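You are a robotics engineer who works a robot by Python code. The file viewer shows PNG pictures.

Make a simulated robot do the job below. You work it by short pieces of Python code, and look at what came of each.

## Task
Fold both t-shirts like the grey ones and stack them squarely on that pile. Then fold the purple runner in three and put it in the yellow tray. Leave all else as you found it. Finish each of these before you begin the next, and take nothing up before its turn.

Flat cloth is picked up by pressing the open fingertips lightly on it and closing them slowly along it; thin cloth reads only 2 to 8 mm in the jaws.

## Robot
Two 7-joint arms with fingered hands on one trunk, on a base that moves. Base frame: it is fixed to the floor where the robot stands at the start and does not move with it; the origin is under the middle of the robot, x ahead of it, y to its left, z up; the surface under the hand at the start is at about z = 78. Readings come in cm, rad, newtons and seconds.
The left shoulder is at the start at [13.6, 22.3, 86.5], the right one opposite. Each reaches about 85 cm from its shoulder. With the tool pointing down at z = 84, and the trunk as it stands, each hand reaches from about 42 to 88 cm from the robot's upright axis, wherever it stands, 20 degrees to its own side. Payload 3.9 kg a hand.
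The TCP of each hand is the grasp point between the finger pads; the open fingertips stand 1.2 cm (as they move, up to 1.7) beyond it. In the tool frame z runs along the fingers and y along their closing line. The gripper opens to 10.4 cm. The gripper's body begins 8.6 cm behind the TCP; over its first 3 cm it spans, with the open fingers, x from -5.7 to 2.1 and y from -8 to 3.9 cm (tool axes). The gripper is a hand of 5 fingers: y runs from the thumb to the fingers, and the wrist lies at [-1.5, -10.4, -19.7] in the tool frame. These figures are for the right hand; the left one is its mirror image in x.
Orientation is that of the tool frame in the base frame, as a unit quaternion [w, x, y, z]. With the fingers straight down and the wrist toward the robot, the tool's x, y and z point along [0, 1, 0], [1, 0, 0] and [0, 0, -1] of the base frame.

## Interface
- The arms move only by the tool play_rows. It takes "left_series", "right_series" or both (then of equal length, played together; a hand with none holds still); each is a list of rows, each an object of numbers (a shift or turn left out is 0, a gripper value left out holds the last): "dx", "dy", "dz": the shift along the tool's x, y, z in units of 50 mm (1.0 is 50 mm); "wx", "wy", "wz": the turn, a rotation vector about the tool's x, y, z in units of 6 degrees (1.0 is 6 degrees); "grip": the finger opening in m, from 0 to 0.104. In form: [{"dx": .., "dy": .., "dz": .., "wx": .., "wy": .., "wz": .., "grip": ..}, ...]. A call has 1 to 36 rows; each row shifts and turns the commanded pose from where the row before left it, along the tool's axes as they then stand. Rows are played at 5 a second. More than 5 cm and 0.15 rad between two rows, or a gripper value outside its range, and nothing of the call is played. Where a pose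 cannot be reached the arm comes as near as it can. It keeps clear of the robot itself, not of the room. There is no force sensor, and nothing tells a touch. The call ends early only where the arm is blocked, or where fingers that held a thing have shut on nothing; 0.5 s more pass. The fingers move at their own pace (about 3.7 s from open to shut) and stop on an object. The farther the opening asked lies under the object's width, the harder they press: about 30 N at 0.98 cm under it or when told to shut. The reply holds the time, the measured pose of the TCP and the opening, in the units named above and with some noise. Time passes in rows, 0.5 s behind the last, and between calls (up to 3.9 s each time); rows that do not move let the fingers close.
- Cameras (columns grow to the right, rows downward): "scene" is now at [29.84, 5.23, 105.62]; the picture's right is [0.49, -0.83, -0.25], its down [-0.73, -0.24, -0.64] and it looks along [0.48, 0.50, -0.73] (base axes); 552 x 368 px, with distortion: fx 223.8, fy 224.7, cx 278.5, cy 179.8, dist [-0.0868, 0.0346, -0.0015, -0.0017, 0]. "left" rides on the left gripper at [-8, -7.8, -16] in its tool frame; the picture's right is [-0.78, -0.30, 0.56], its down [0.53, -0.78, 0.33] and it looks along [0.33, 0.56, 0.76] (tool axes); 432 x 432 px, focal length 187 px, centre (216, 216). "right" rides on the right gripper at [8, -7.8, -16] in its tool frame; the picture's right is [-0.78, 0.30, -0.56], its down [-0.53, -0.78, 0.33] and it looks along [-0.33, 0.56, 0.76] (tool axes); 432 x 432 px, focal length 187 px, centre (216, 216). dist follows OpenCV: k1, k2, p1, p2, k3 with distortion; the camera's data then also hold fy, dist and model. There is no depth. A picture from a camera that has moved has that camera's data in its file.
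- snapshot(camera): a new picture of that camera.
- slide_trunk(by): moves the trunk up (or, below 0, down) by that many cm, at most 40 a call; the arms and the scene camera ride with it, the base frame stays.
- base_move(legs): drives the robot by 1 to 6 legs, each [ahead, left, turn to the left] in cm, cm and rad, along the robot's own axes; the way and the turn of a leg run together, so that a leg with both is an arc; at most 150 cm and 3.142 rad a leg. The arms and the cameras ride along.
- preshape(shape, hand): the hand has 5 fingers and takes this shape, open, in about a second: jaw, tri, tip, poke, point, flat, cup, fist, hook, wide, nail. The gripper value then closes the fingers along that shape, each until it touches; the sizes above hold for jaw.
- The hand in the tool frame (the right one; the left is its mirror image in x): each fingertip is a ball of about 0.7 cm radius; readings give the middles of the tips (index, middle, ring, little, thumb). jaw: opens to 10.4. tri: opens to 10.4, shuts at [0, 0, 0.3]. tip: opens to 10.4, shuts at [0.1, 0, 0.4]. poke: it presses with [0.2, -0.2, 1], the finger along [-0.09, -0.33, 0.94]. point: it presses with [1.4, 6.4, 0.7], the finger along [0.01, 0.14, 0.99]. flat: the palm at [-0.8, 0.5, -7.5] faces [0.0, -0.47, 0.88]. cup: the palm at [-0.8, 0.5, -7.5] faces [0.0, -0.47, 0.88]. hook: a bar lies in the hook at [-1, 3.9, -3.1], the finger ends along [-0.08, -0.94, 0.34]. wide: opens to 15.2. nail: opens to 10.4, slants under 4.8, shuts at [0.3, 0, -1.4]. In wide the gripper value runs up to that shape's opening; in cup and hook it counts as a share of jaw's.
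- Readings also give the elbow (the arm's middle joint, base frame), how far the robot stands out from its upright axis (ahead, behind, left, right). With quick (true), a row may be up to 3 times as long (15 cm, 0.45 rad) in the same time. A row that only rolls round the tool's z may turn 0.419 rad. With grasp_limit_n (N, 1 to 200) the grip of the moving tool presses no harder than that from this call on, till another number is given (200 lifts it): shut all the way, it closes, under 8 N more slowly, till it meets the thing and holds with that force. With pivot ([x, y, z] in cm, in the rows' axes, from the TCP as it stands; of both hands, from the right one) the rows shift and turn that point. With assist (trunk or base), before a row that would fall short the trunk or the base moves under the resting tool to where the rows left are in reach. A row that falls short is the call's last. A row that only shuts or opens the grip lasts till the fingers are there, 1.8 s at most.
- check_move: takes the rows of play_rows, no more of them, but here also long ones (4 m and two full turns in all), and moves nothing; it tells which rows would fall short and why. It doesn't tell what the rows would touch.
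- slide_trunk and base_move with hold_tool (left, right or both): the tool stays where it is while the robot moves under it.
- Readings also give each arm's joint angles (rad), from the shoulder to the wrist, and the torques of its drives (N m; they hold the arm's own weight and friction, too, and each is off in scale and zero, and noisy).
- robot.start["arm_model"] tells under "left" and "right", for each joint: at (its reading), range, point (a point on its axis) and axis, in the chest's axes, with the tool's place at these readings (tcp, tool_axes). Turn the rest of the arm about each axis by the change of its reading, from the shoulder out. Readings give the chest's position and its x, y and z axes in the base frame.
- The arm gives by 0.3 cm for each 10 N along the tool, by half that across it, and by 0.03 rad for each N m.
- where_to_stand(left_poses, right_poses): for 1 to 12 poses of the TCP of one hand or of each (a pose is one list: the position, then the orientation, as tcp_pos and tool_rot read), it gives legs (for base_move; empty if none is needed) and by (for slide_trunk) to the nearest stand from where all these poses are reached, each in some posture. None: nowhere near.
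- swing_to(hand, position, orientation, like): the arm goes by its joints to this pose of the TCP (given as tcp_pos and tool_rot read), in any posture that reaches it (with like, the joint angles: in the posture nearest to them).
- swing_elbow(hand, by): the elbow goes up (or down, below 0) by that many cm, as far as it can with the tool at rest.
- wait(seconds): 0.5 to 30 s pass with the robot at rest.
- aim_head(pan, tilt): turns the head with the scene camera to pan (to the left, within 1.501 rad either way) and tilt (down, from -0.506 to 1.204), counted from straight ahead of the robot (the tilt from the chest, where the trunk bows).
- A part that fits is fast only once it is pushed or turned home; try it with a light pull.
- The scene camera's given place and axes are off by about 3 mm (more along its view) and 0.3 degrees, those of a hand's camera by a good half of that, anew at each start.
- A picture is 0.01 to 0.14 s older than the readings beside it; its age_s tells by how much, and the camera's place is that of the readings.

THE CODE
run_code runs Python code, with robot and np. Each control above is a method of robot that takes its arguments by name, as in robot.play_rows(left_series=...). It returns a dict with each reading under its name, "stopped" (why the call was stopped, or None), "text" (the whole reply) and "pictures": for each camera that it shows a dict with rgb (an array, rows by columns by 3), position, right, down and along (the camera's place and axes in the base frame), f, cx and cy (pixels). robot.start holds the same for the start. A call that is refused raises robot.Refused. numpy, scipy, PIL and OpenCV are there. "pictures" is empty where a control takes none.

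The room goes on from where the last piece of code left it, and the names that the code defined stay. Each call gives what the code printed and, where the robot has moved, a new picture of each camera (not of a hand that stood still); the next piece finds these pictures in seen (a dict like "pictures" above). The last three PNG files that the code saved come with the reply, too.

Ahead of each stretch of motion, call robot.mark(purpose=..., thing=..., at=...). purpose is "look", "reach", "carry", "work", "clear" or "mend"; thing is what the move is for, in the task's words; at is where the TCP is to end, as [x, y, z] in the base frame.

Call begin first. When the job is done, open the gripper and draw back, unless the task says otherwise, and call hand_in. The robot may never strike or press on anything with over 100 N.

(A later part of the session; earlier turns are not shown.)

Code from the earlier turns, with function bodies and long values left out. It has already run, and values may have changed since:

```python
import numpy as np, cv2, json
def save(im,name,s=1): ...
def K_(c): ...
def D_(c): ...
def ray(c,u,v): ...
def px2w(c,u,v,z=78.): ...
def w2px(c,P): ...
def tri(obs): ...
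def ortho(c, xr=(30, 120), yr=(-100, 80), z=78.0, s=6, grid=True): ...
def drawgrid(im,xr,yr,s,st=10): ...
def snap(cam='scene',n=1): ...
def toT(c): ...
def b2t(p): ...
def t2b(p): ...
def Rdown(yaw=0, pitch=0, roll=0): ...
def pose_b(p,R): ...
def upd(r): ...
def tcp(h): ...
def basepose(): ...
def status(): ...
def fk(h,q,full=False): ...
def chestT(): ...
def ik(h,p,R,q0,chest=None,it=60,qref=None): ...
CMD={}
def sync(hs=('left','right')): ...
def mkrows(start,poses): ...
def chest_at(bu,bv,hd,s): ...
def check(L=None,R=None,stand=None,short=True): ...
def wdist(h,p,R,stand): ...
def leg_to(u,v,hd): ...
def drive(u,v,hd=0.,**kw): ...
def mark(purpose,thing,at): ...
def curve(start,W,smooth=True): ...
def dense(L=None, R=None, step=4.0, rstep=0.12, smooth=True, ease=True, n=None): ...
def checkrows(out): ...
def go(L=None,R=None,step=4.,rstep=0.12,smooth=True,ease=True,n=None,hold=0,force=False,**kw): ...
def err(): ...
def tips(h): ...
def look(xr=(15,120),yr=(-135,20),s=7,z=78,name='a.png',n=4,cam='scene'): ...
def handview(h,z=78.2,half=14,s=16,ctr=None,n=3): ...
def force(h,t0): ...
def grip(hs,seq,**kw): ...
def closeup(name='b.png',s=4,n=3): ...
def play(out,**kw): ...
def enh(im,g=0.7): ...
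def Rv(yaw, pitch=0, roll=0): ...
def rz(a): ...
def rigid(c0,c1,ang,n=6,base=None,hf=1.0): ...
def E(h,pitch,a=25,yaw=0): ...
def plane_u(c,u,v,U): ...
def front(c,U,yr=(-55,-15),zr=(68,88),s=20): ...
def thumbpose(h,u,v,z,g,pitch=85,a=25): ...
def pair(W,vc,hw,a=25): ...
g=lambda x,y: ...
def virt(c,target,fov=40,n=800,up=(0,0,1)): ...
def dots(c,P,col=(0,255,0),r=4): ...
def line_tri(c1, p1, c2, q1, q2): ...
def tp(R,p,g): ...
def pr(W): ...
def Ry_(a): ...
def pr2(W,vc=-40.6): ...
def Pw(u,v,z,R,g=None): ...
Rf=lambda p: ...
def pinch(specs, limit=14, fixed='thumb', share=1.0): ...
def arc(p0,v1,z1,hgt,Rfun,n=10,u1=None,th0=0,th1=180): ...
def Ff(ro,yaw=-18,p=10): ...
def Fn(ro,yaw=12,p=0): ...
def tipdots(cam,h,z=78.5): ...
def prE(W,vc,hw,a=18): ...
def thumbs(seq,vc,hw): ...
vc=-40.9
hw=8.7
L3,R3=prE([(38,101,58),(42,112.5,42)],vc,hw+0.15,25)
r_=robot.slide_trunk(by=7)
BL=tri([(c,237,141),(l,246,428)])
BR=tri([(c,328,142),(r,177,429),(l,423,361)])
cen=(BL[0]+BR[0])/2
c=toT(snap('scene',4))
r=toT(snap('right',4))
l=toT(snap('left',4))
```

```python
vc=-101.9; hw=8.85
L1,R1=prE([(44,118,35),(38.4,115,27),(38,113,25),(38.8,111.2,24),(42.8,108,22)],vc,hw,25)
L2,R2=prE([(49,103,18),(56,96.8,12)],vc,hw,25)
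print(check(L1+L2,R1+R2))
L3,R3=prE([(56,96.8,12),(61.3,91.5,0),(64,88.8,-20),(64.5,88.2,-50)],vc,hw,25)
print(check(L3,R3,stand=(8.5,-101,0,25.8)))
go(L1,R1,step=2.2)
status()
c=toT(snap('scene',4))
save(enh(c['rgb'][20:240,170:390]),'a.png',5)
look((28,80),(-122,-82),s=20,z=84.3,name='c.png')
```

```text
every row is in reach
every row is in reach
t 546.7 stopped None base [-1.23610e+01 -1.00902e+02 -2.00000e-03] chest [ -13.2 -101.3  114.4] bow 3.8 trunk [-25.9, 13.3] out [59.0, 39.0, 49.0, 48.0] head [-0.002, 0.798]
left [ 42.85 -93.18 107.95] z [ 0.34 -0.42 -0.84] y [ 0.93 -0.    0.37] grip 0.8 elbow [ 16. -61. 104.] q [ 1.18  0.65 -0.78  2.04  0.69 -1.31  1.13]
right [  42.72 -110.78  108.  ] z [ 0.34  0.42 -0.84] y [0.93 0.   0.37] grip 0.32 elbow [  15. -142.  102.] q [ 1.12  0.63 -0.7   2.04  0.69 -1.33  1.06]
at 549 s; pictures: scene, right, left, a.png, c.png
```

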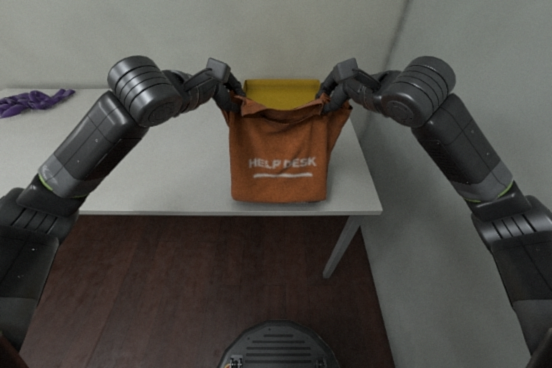

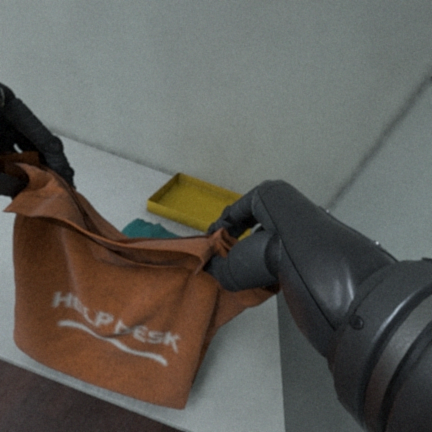

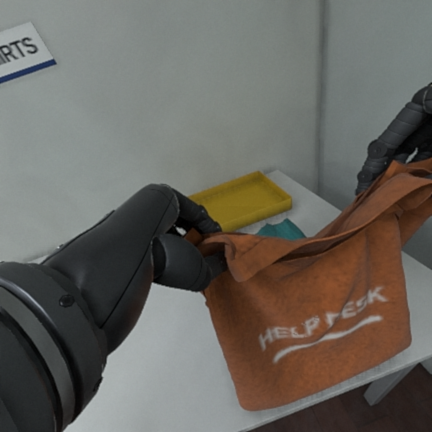

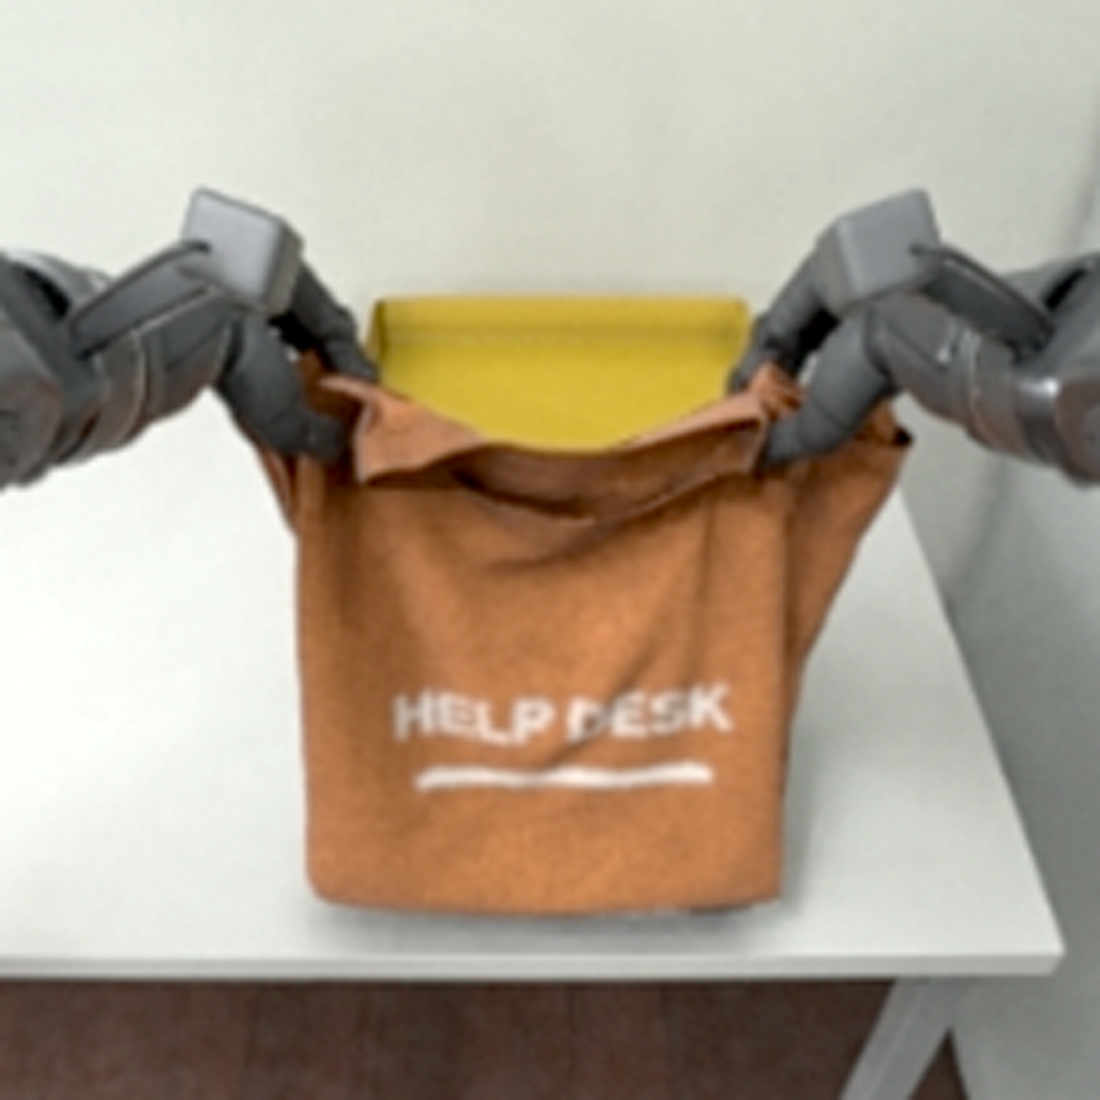

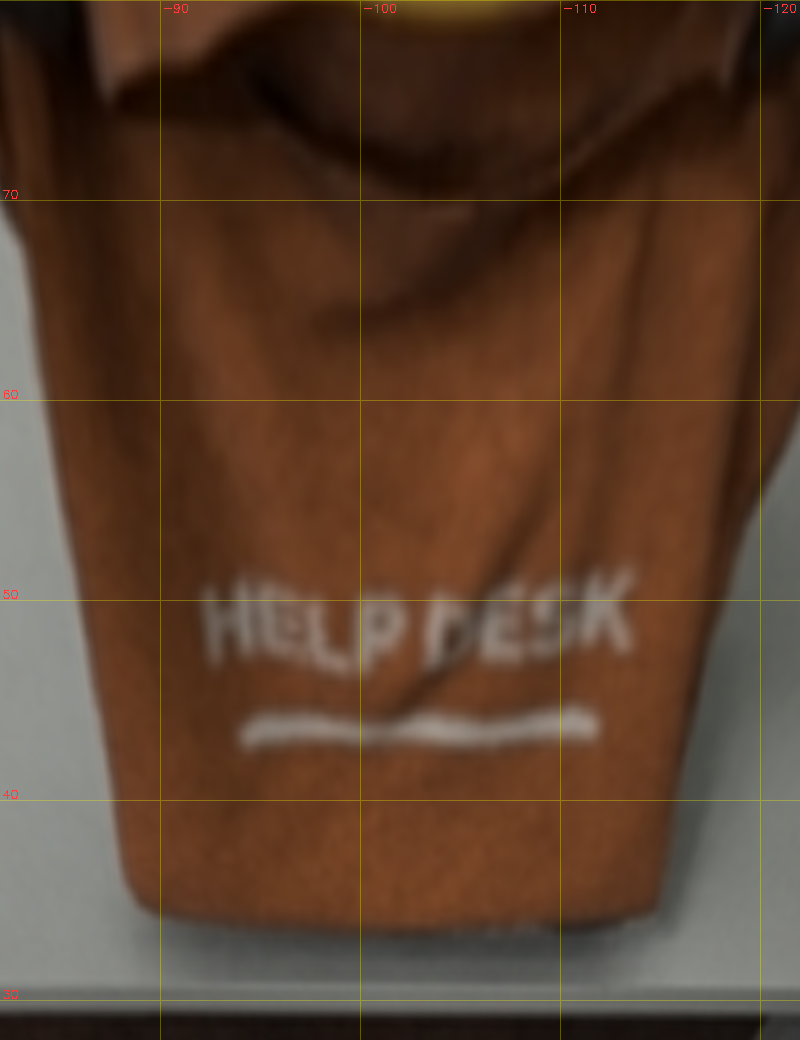

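```python
r=toT(snap('right',4)); l=toT(snap('left',4))
print(tri([(c,233,199),(l,244,408)]), tri([(c,325,200),(r,183,408),(l,409,345)]))
```

```text
(array([ 36.2498329 , -88.35849658,  82.07519084]), [array([-0.2,  0. ]), array([ 0.4, -0.3])]) (array([  35.99516644, -115.28283563,   81.79089824]), [array([ 0.1, -0.2]), array([ 0.4, -0.3]), array([0.1, 0.9])])
at 555 s; pictures: none, as the robot has not moved
```

```python
L1,R1=prE([(44.6,109.6,21)],vc,hw,25)
go(L1,R1,step=0.9)
c=toT(snap('scene',4)); r=toT(snap('right',4)); l=toT(snap('left',4))
save(enh(c['rgb'][130:230,210:350]),'a.png',8)
save(enh(np.concatenate([l['rgb'][280:432,200:432],r['rgb'][280:432,0:232]],1),0.6),'b.png',3.5)
```

```text
at 562 s; pictures: scene, right, left, a.png, b.png
```

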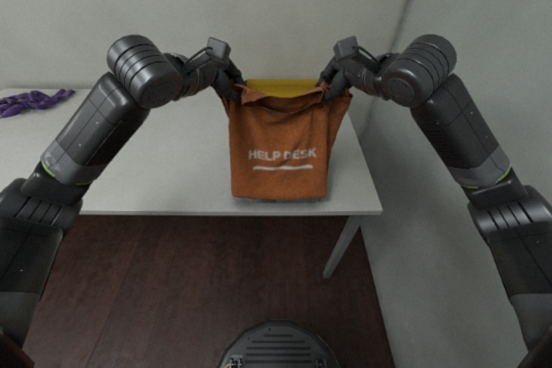

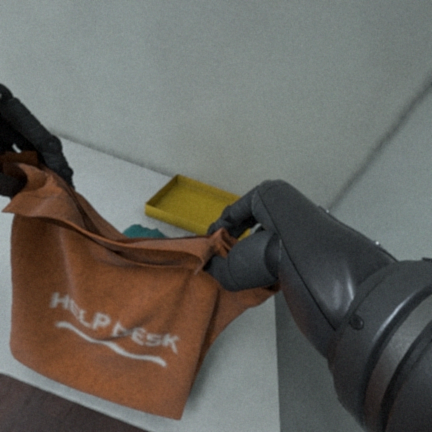

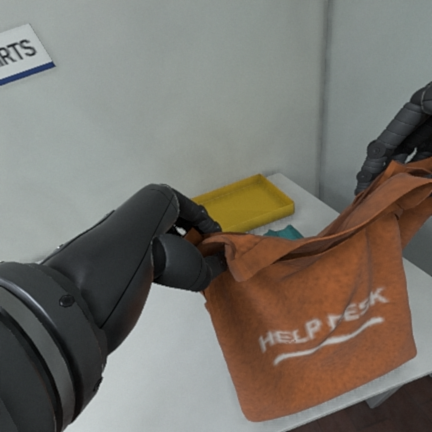

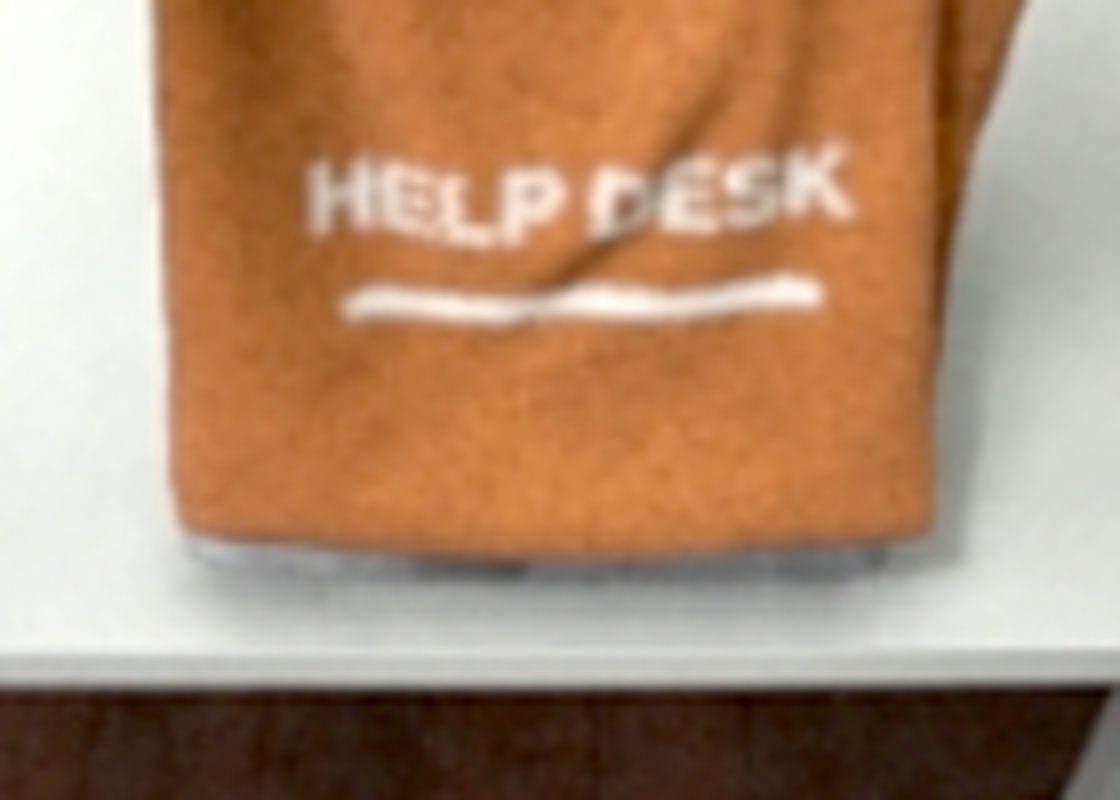

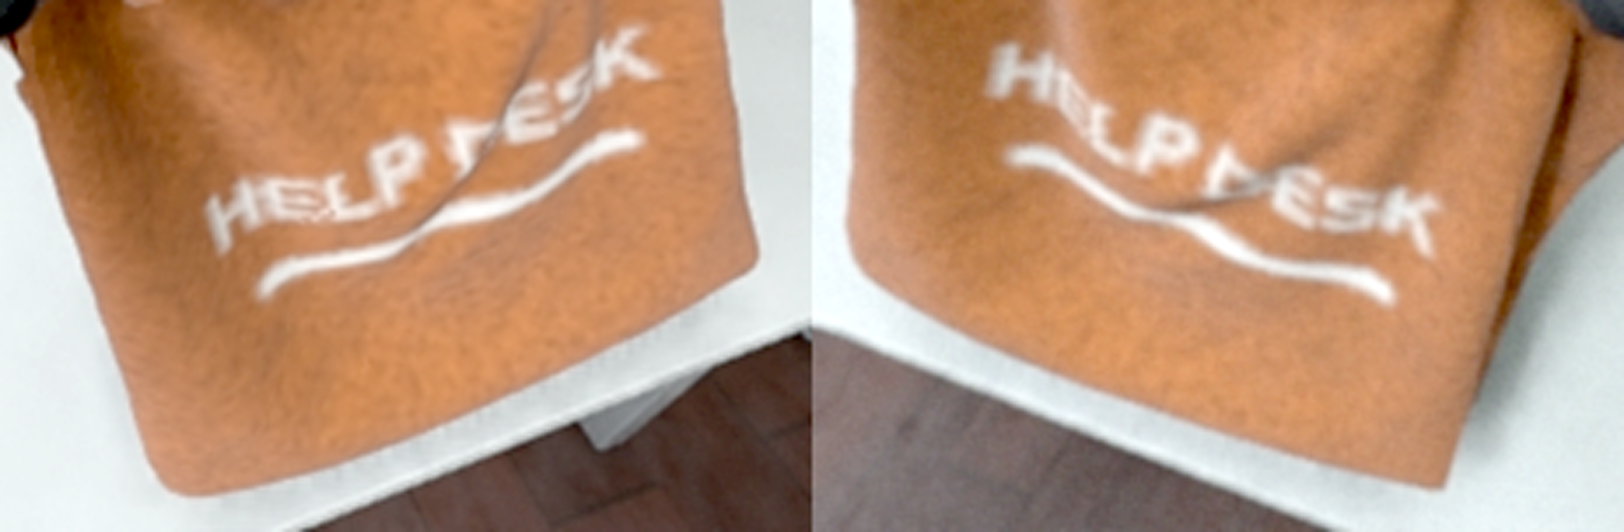

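```python
L1,R1=prE([(46.3,110.7,20)],vc,hw,25)
go(L1,R1,step=0.9)
c=toT(snap('scene',4)); r=toT(snap('right',4)); l=toT(snap('left',4))
save(enh(c['rgb'][130:230,210:350]),'a.png',8)
save(enh(np.concatenate([l['rgb'][280:432,200:432],r['rgb'][280:432,0:232]],1),0.6),'b.png',3.5)
```

```text
at 566 s; pictures: scene, right, left, a.png, b.png
```

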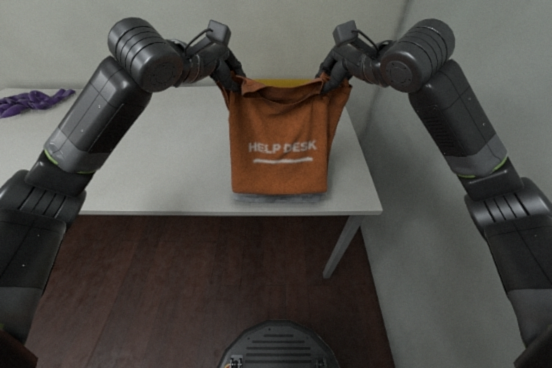

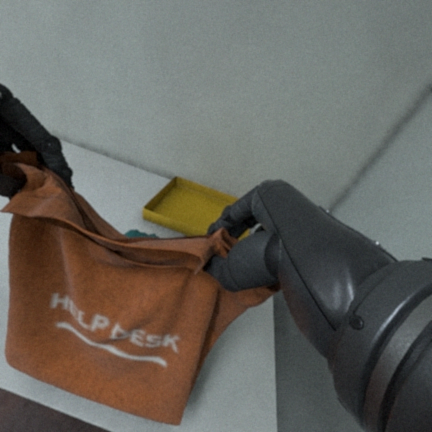

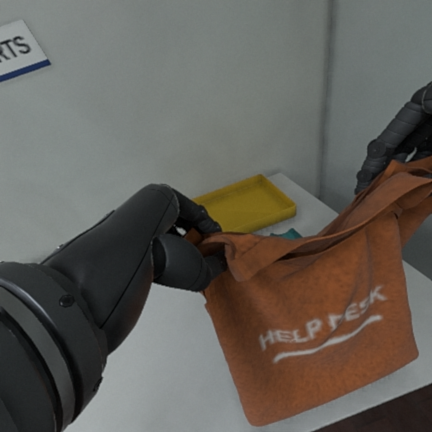

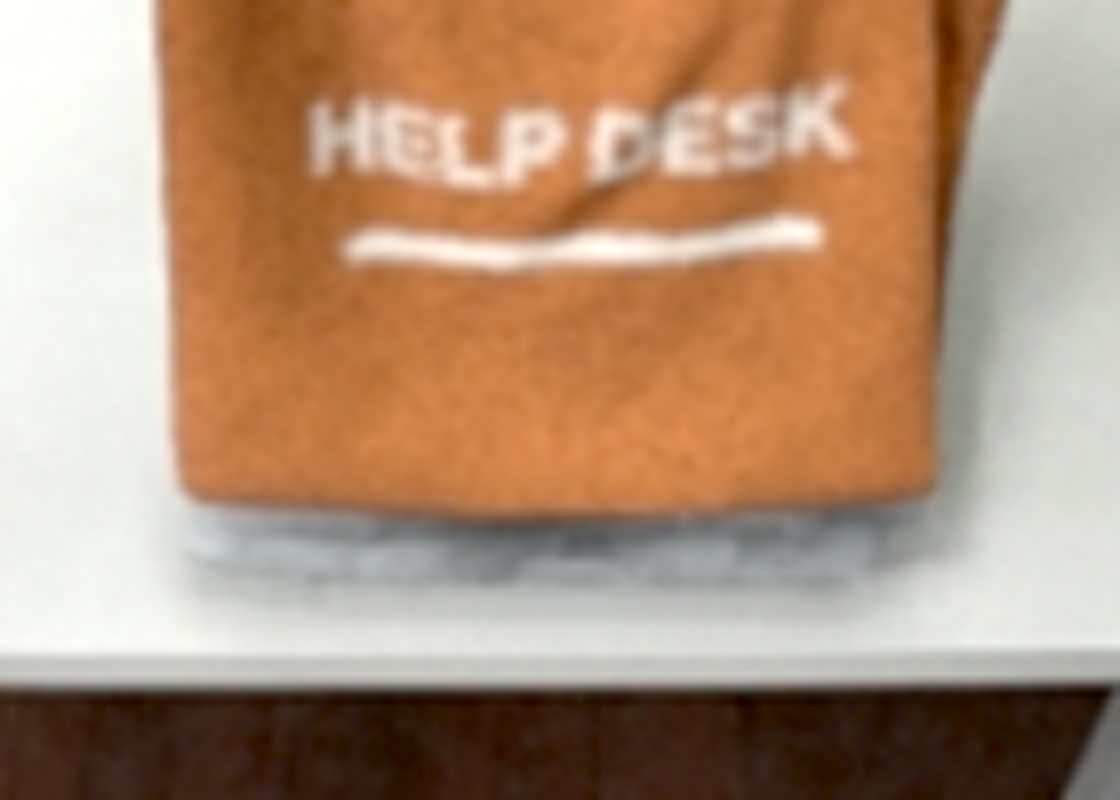

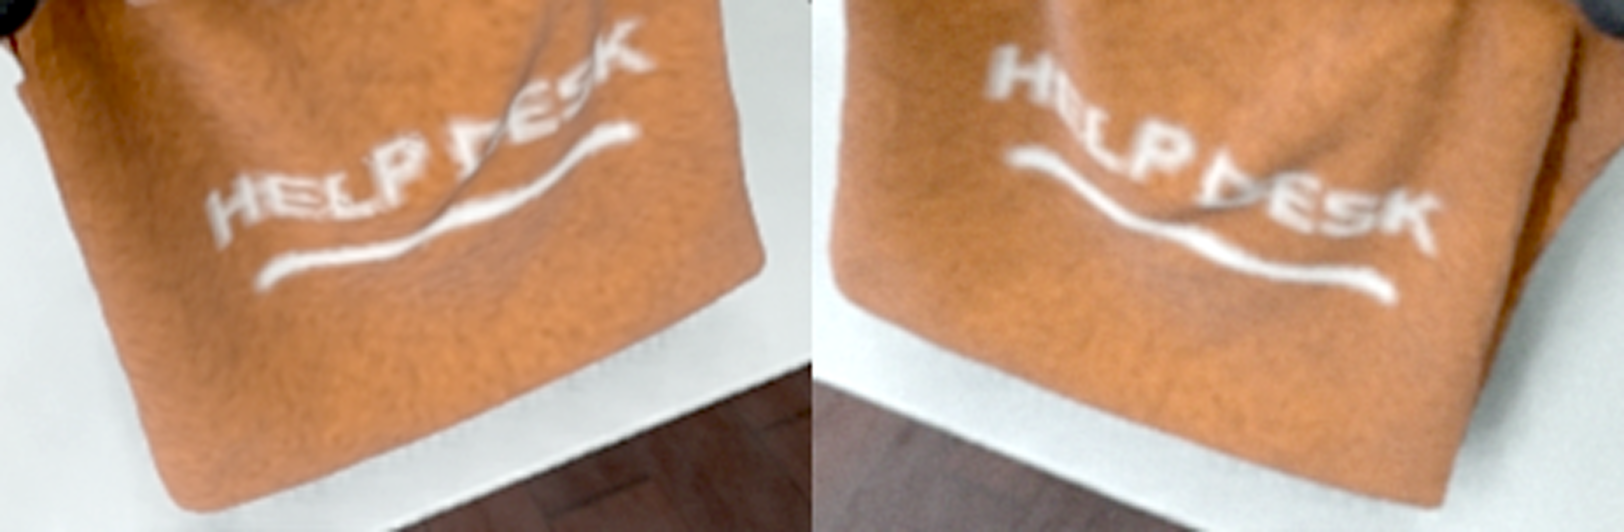

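```python
print(tri([(c,210+190/8,130+495/8),(l,200+180/3.5,280+505/3.5)]), tri([(c,210+932/8,130+488/8),(r,(1441-812)/3.5,280+503/3.5),(l,200+762/3.5,280+265/3.5)]))
```

```text
(array([ 37.12014348, -88.78170776,  84.35168506]), [array([-0.4,  0. ]), array([ 0.7, -0.5])]) (array([  37.28440498, -115.45513389,   84.29949137]), [array([-0.1,  0.1]), array([ 0.2, -0.9]), array([0.7, 0.5])])
at 566 s; pictures: none, as the robot has not moved
```

```python
L2,R2=prE([(51,106.3,17),(56.5,100.2,12)],vc,hw,25)
go(L2,R2,step=2.2)
drive(8.5,-101.3,0.0,hold_tool='both')
status()
L3,R3=prE([(60.8,94.5,-10),(63,91,-32)],vc,hw,25)
L4,R4=prE([(64.2,88.6,-52)],vc,hw,25)
print(check(L3+L4,R3+R4))
```

```text
t 577.4 stopped None base [ 8.46100e+00 -1.01563e+02 -3.00000e-03] chest [   7.7 -101.7  114.4] bow 3.8 trunk [-26.0, 13.2] out [52.0, 39.0, 51.0, 50.0] head [-0.002, 0.798]
left [ 56.52 -93.01 100.18] z [ 0.19 -0.42 -0.89] y [ 0.98 -0.    0.21] grip 0.8 elbow [ 33. -59. 100.] q [ 1.    0.74 -0.79  2.24  0.7  -1.38  1.25]
right [  56.55 -110.72  100.21] z [ 0.18  0.42 -0.89] y [0.98 0.   0.21] grip 0.24 elbow [  33. -144.   99.] q [ 0.95  0.7  -0.73  2.23  0.7  -1.42  1.2 ]
every row is in reach
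at 578 s; pictures: scene, right, left
```

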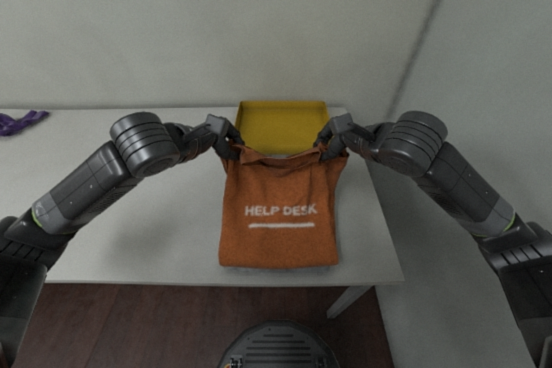

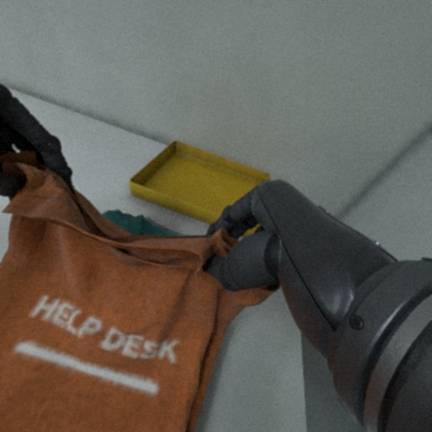

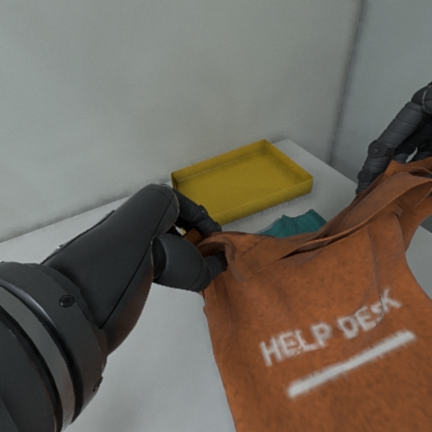

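```python
go(L3+L4,R3+R4,step=2.0)
status(); err()
c=toT(snap('scene',4)); r=toT(snap('right',4)); l=toT(snap('left',4))
save(enh(c['rgb'][110:290,190:370]),'a.png',6)
save(enh(np.concatenate([l['rgb'],r['rgb']],1),0.6),'b.png',2)
look((28,80),(-122,-82),s=20,z=86,name='c.png')
```

```text
t 581.5 stopped None base [ 8.42900e+00 -1.01559e+02 -3.00000e-03] chest [   7.8 -101.8  114.4] bow 3.8 trunk [-26.0, 13.2] out [68.0, 39.0, 36.0, 35.0] head [-0.002, 0.798]
left [ 64.24 -93.06  88.64] z [-0.71 -0.42 -0.56] y [ 0.62  0.   -0.79] grip 0.77 elbow [ 42. -74. 105.] q [ 1.3   0.22 -0.88  0.77  1.3  -1.76  0.76]
right [  64.15 -110.76   88.62] z [-0.71  0.42 -0.56] y [ 0.62  0.   -0.79] grip 0.1 elbow [  42. -129.  104.] q [ 1.28  0.21 -0.83  0.76  1.25 -1.78  0.74]
left meas [ 64.24 -93.06  88.64] meas-cmd [ 0.04 -0.01  0.04] rot 0.005 grip 0.77
right meas [  64.15 -110.76   88.62] meas-cmd [-0.05 -0.01  0.02] rot 0.006 grip 0.1
at 586 s; pictures: scene, right, left, a.png, b.png, c.png
```

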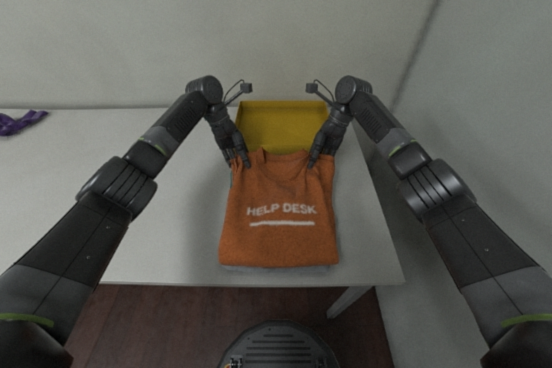

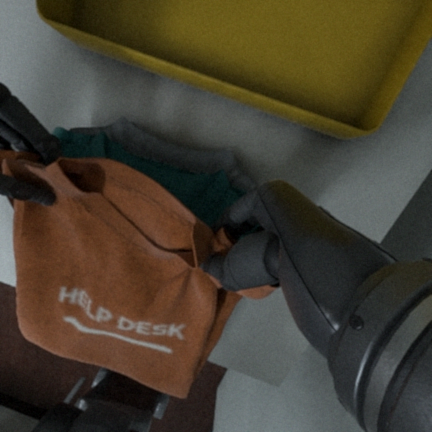

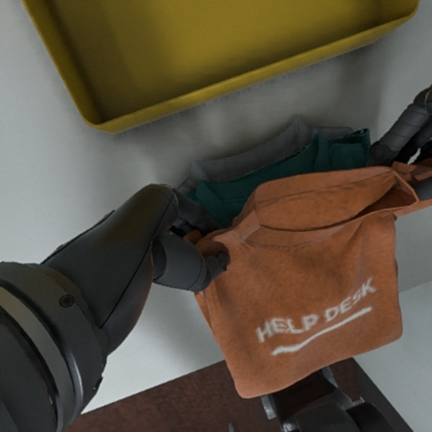

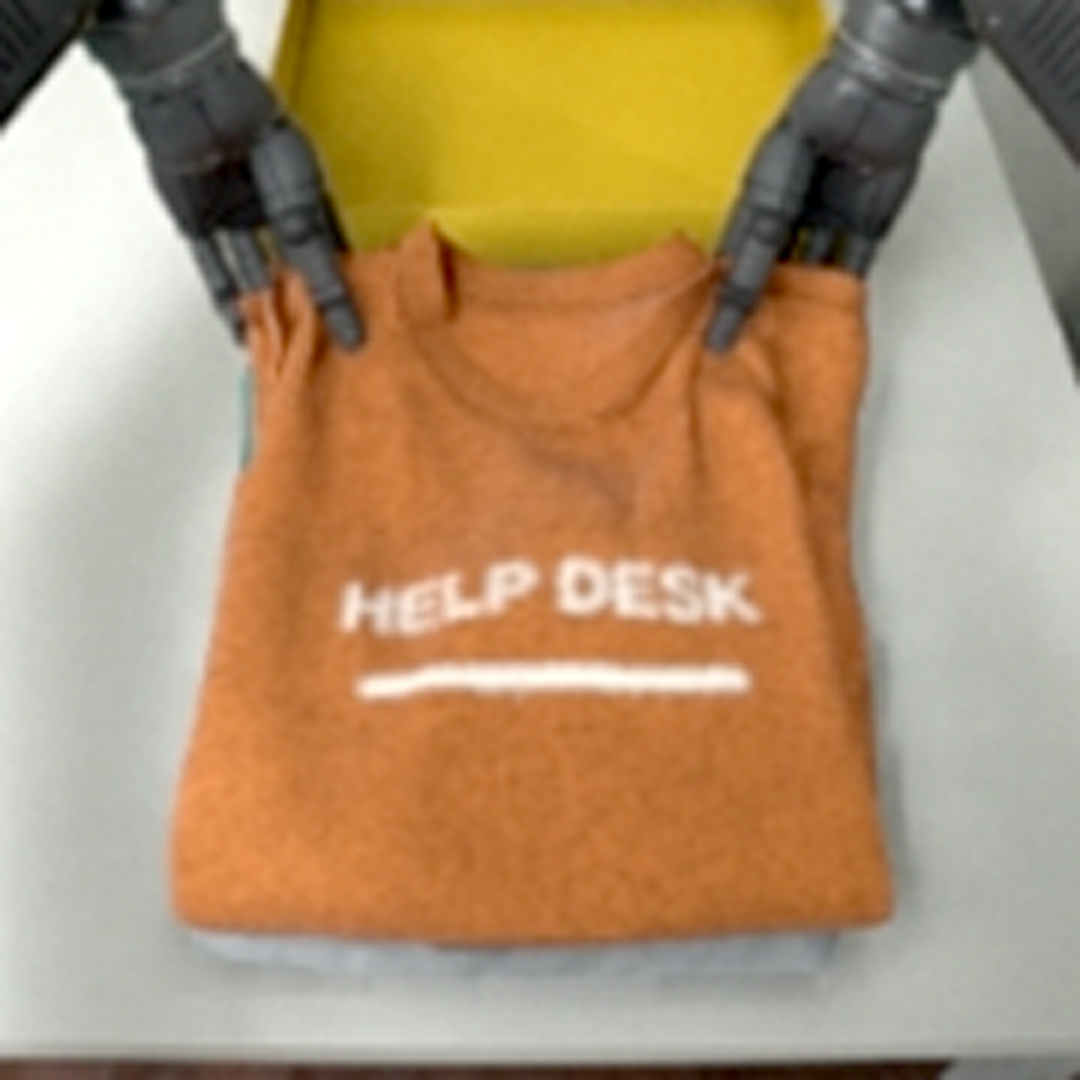

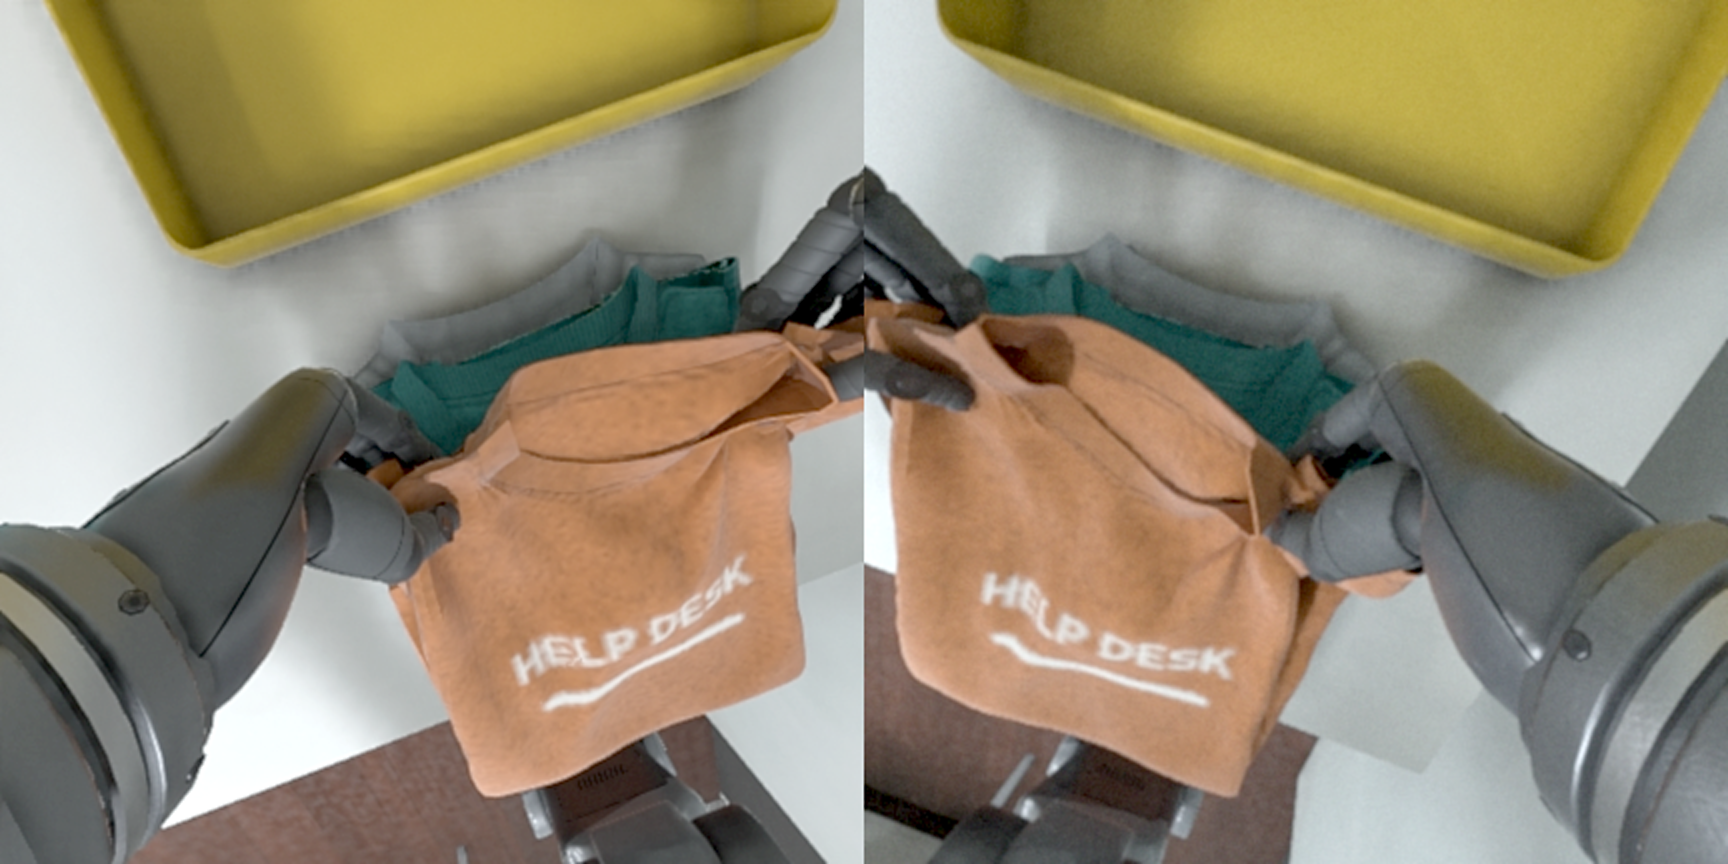

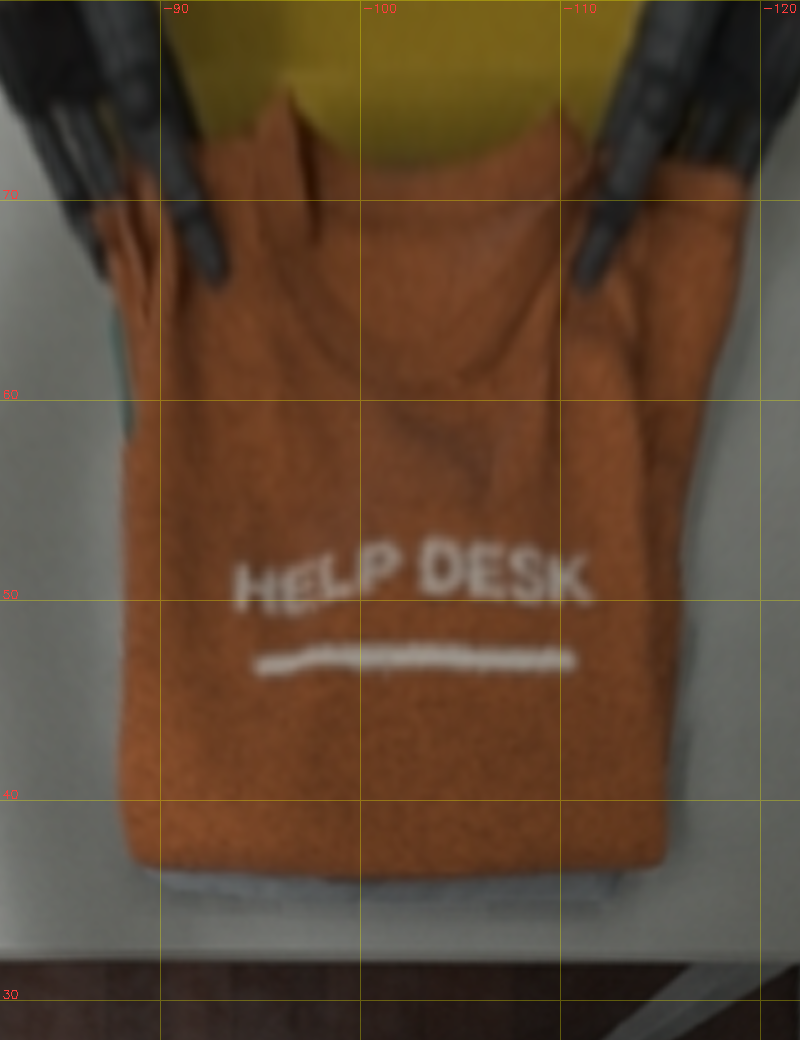

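```python
status()
vc=-101.8
L4,R4=prE([(64.7,87.6,-50)],vc,hw,25)
RLe=L4[0][1]; RRe=R4[0][1]
def out(u,z,p,h_,g): 
    return Pw(u,vc+h_,z,E('left',p,25,0),g),Pw(u,vc-h_,z,E('right',p,25,0),g)
O=[out(66.3,88.3,-45,10.0,3.2),out(69.3,88.2,-34,12.0,3.2),out(72.5,89,-20,13.8,3.2),out(72,95,-5,15.5,3.2),out(62,103,10,19,3.2)]
Lo=[o[0] for o in O]; Ro=[o[1] for o in O]
print(check(L4+Lo,R4+Ro))
```

```text
t 581.5 stopped None base [ 8.42900e+00 -1.01559e+02 -3.00000e-03] chest [   7.8 -101.8  114.4] bow 3.8 trunk [-26.0, 13.2] out [68.0, 39.0, 36.0, 35.0] head [-0.002, 0.798]
left [ 64.24 -93.06  88.64] z [-0.71 -0.42 -0.56] y [ 0.62  0.   -0.79] grip 0.77 elbow [ 42. -74. 105.] q [ 1.3   0.22 -0.88  0.77  1.3  -1.76  0.76]
right [  64.15 -110.76   88.62] z [-0.71  0.42 -0.56] y [ 0.62  0.   -0.79] grip 0.1 elbow [  42. -129.  104.] q [ 1.28  0.21 -0.83  0.76  1.25 -1.78  0.74]
every row is in reach
at 586 s; pictures: scene
```

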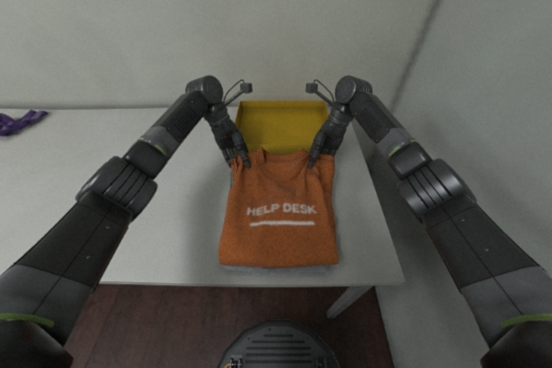

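```python
go(L4,R4,step=0.8)
mark('clear','orange t-shirt',(72,-101.8,96))
pl=CMD['left'][0].copy(); pr_=CMD['right'][0].copy()
gs=[1.2,1.8,2.4,3.0]
go([(pl-RLe[:,1]*(g-0.8)/2,RLe,g) for g in gs],[(pr_-RRe[:,1]*(g-0.4)/2,RRe,g) for g in gs],n=4,ease=False,smooth=False,hold=1)
go(Lo[:4],Ro[:4],step=1.8)
status()
c=toT(snap('scene',4)); r=toT(snap('right',4)); l=toT(snap('left',4))
save(enh(c['rgb'][110:290,190:370]),'a.png',6)
save(enh(np.concatenate([l['rgb'],r['rgb']],1),0.6),'b.png',2)
look((28,80),(-122,-82),s=20,z=86,name='c.png')
```

```text
t 593.1 stopped None base [ 8.42900e+00 -1.01559e+02 -3.00000e-03] chest [   7.7 -101.8  114.4] bow 3.8 trunk [-26.0, 13.2] out [70.0, 39.0, 47.0, 46.0] head [-0.002, 0.798]
left [ 71.96 -86.3   95.03] z [-0.08 -0.42 -0.9 ] y [ 1.    0.   -0.09] grip 3.25 elbow [ 38. -63. 103.] q [ 1.19  0.57 -0.82  1.37  1.07 -1.26  0.73]
right [  72.01 -117.34   94.98] z [-0.08  0.42 -0.9 ] y [ 1.    0.   -0.09] grip 3.33 elbow [  38. -140.  102.] q [ 1.16  0.54 -0.75  1.36  1.04 -1.29  0.69]
at 593 s; pictures: scene, right, left, a.png, b.png, c.png
```

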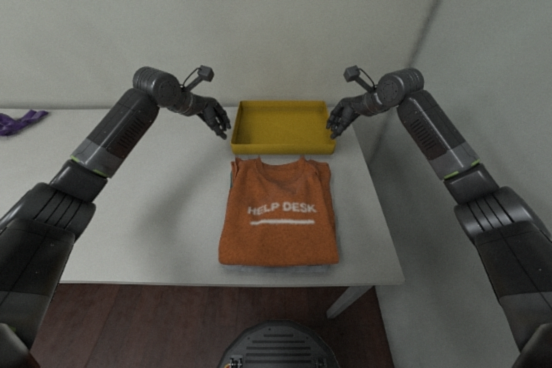

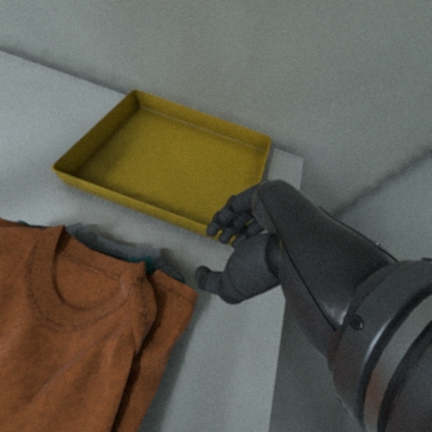

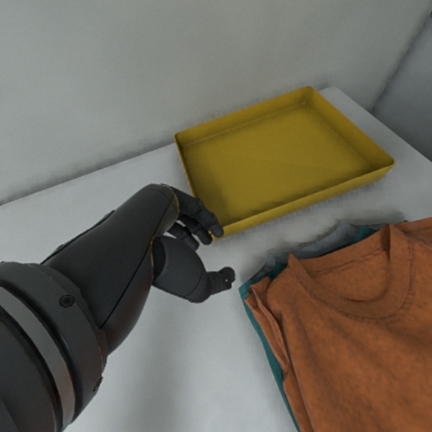

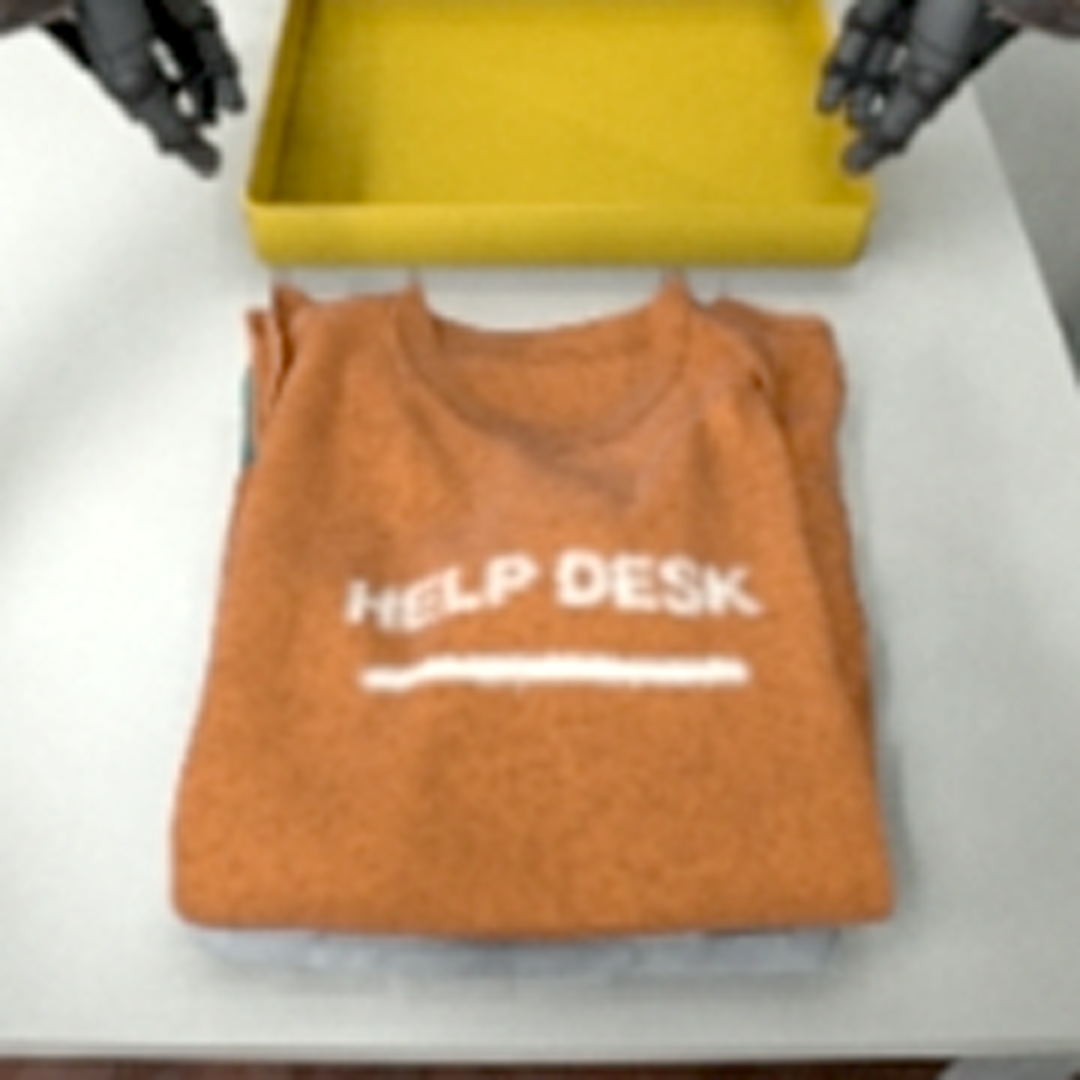

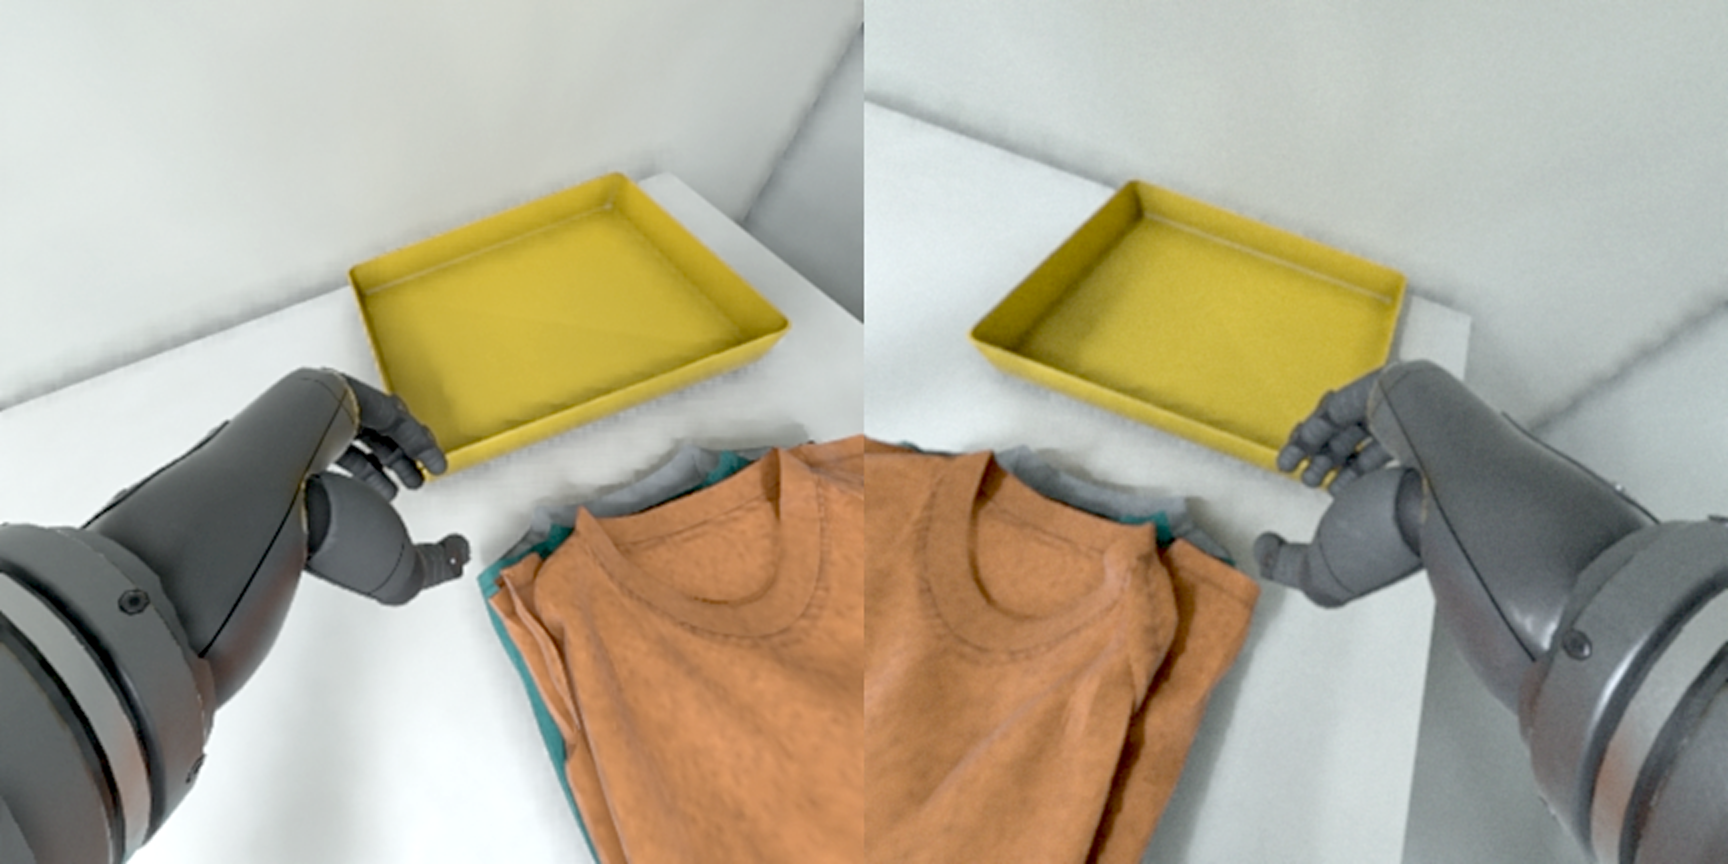

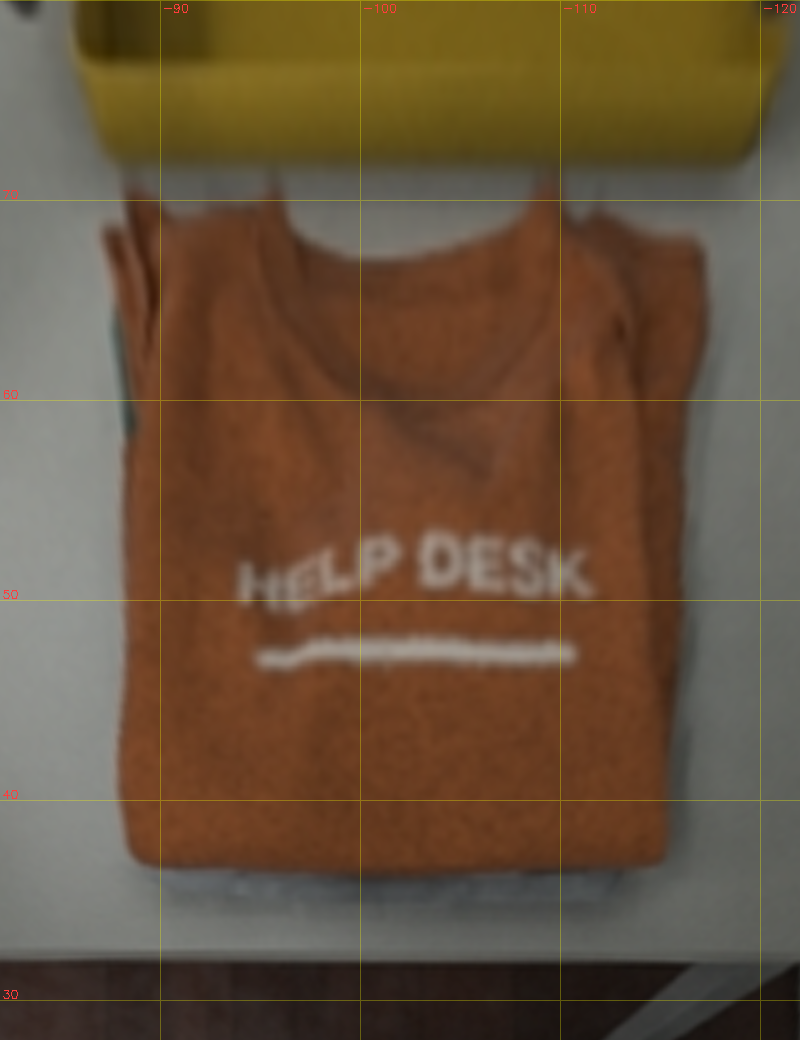

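```python
mark('reach','purple runner',(74,22,95))
drive(10,6,0.0)
sync(); status()
c=toT(snap('scene',5)); r=toT(snap('right',4)); l=toT(snap('left',4))
save(enh(np.concatenate([l['rgb'],r['rgb']],1),0.6),'b.png',2)
save(enh(virt(c,np.array([97,23,80]),32,1000),0.55),'a.png')
```

```text
t 599.2 stopped None base [9.738e+00 4.893e+00 3.000e-03] chest [  9.1   4.8 114.4] bow 3.8 trunk [-25.9, 13.2] out [70.0, 39.0, 47.0, 46.0] head [-0.002, 0.798]
left [73.29 20.65 95.01] z [-0.08 -0.42 -0.9 ] y [ 1.    0.01 -0.09] grip 3.25 elbow [ 39.  44. 103.] q [ 1.19  0.57 -0.82  1.37  1.07 -1.26  0.72]
right [ 73.47 -10.45  94.95] z [-0.08  0.42 -0.9 ] y [ 1.    0.01 -0.09] grip 3.33 elbow [ 39. -33. 102.] q [ 1.16  0.54 -0.75  1.36  1.03 -1.29  0.69]
Traceback (most recent call last):
  File "code163", line 6, in <module>
    save(enh(virt(c,np.array([97,23,80]),32,1000),0.55),'a.png')
         ~~~^^^^^^^^^^^^^^^^^^^^^^^^^^^^^^^^^^^^^^^^^^^
  File "code37", line 3, in enh
    im=im.astype(float);lo,hi=np.percentile(im,0.5),np.percentile(im,99.5)
       ^^^^^^^^^
AttributeError: 'dict' object has no attribute 'astype'
at 599 s; pictures: scene, right, left, b.png
```

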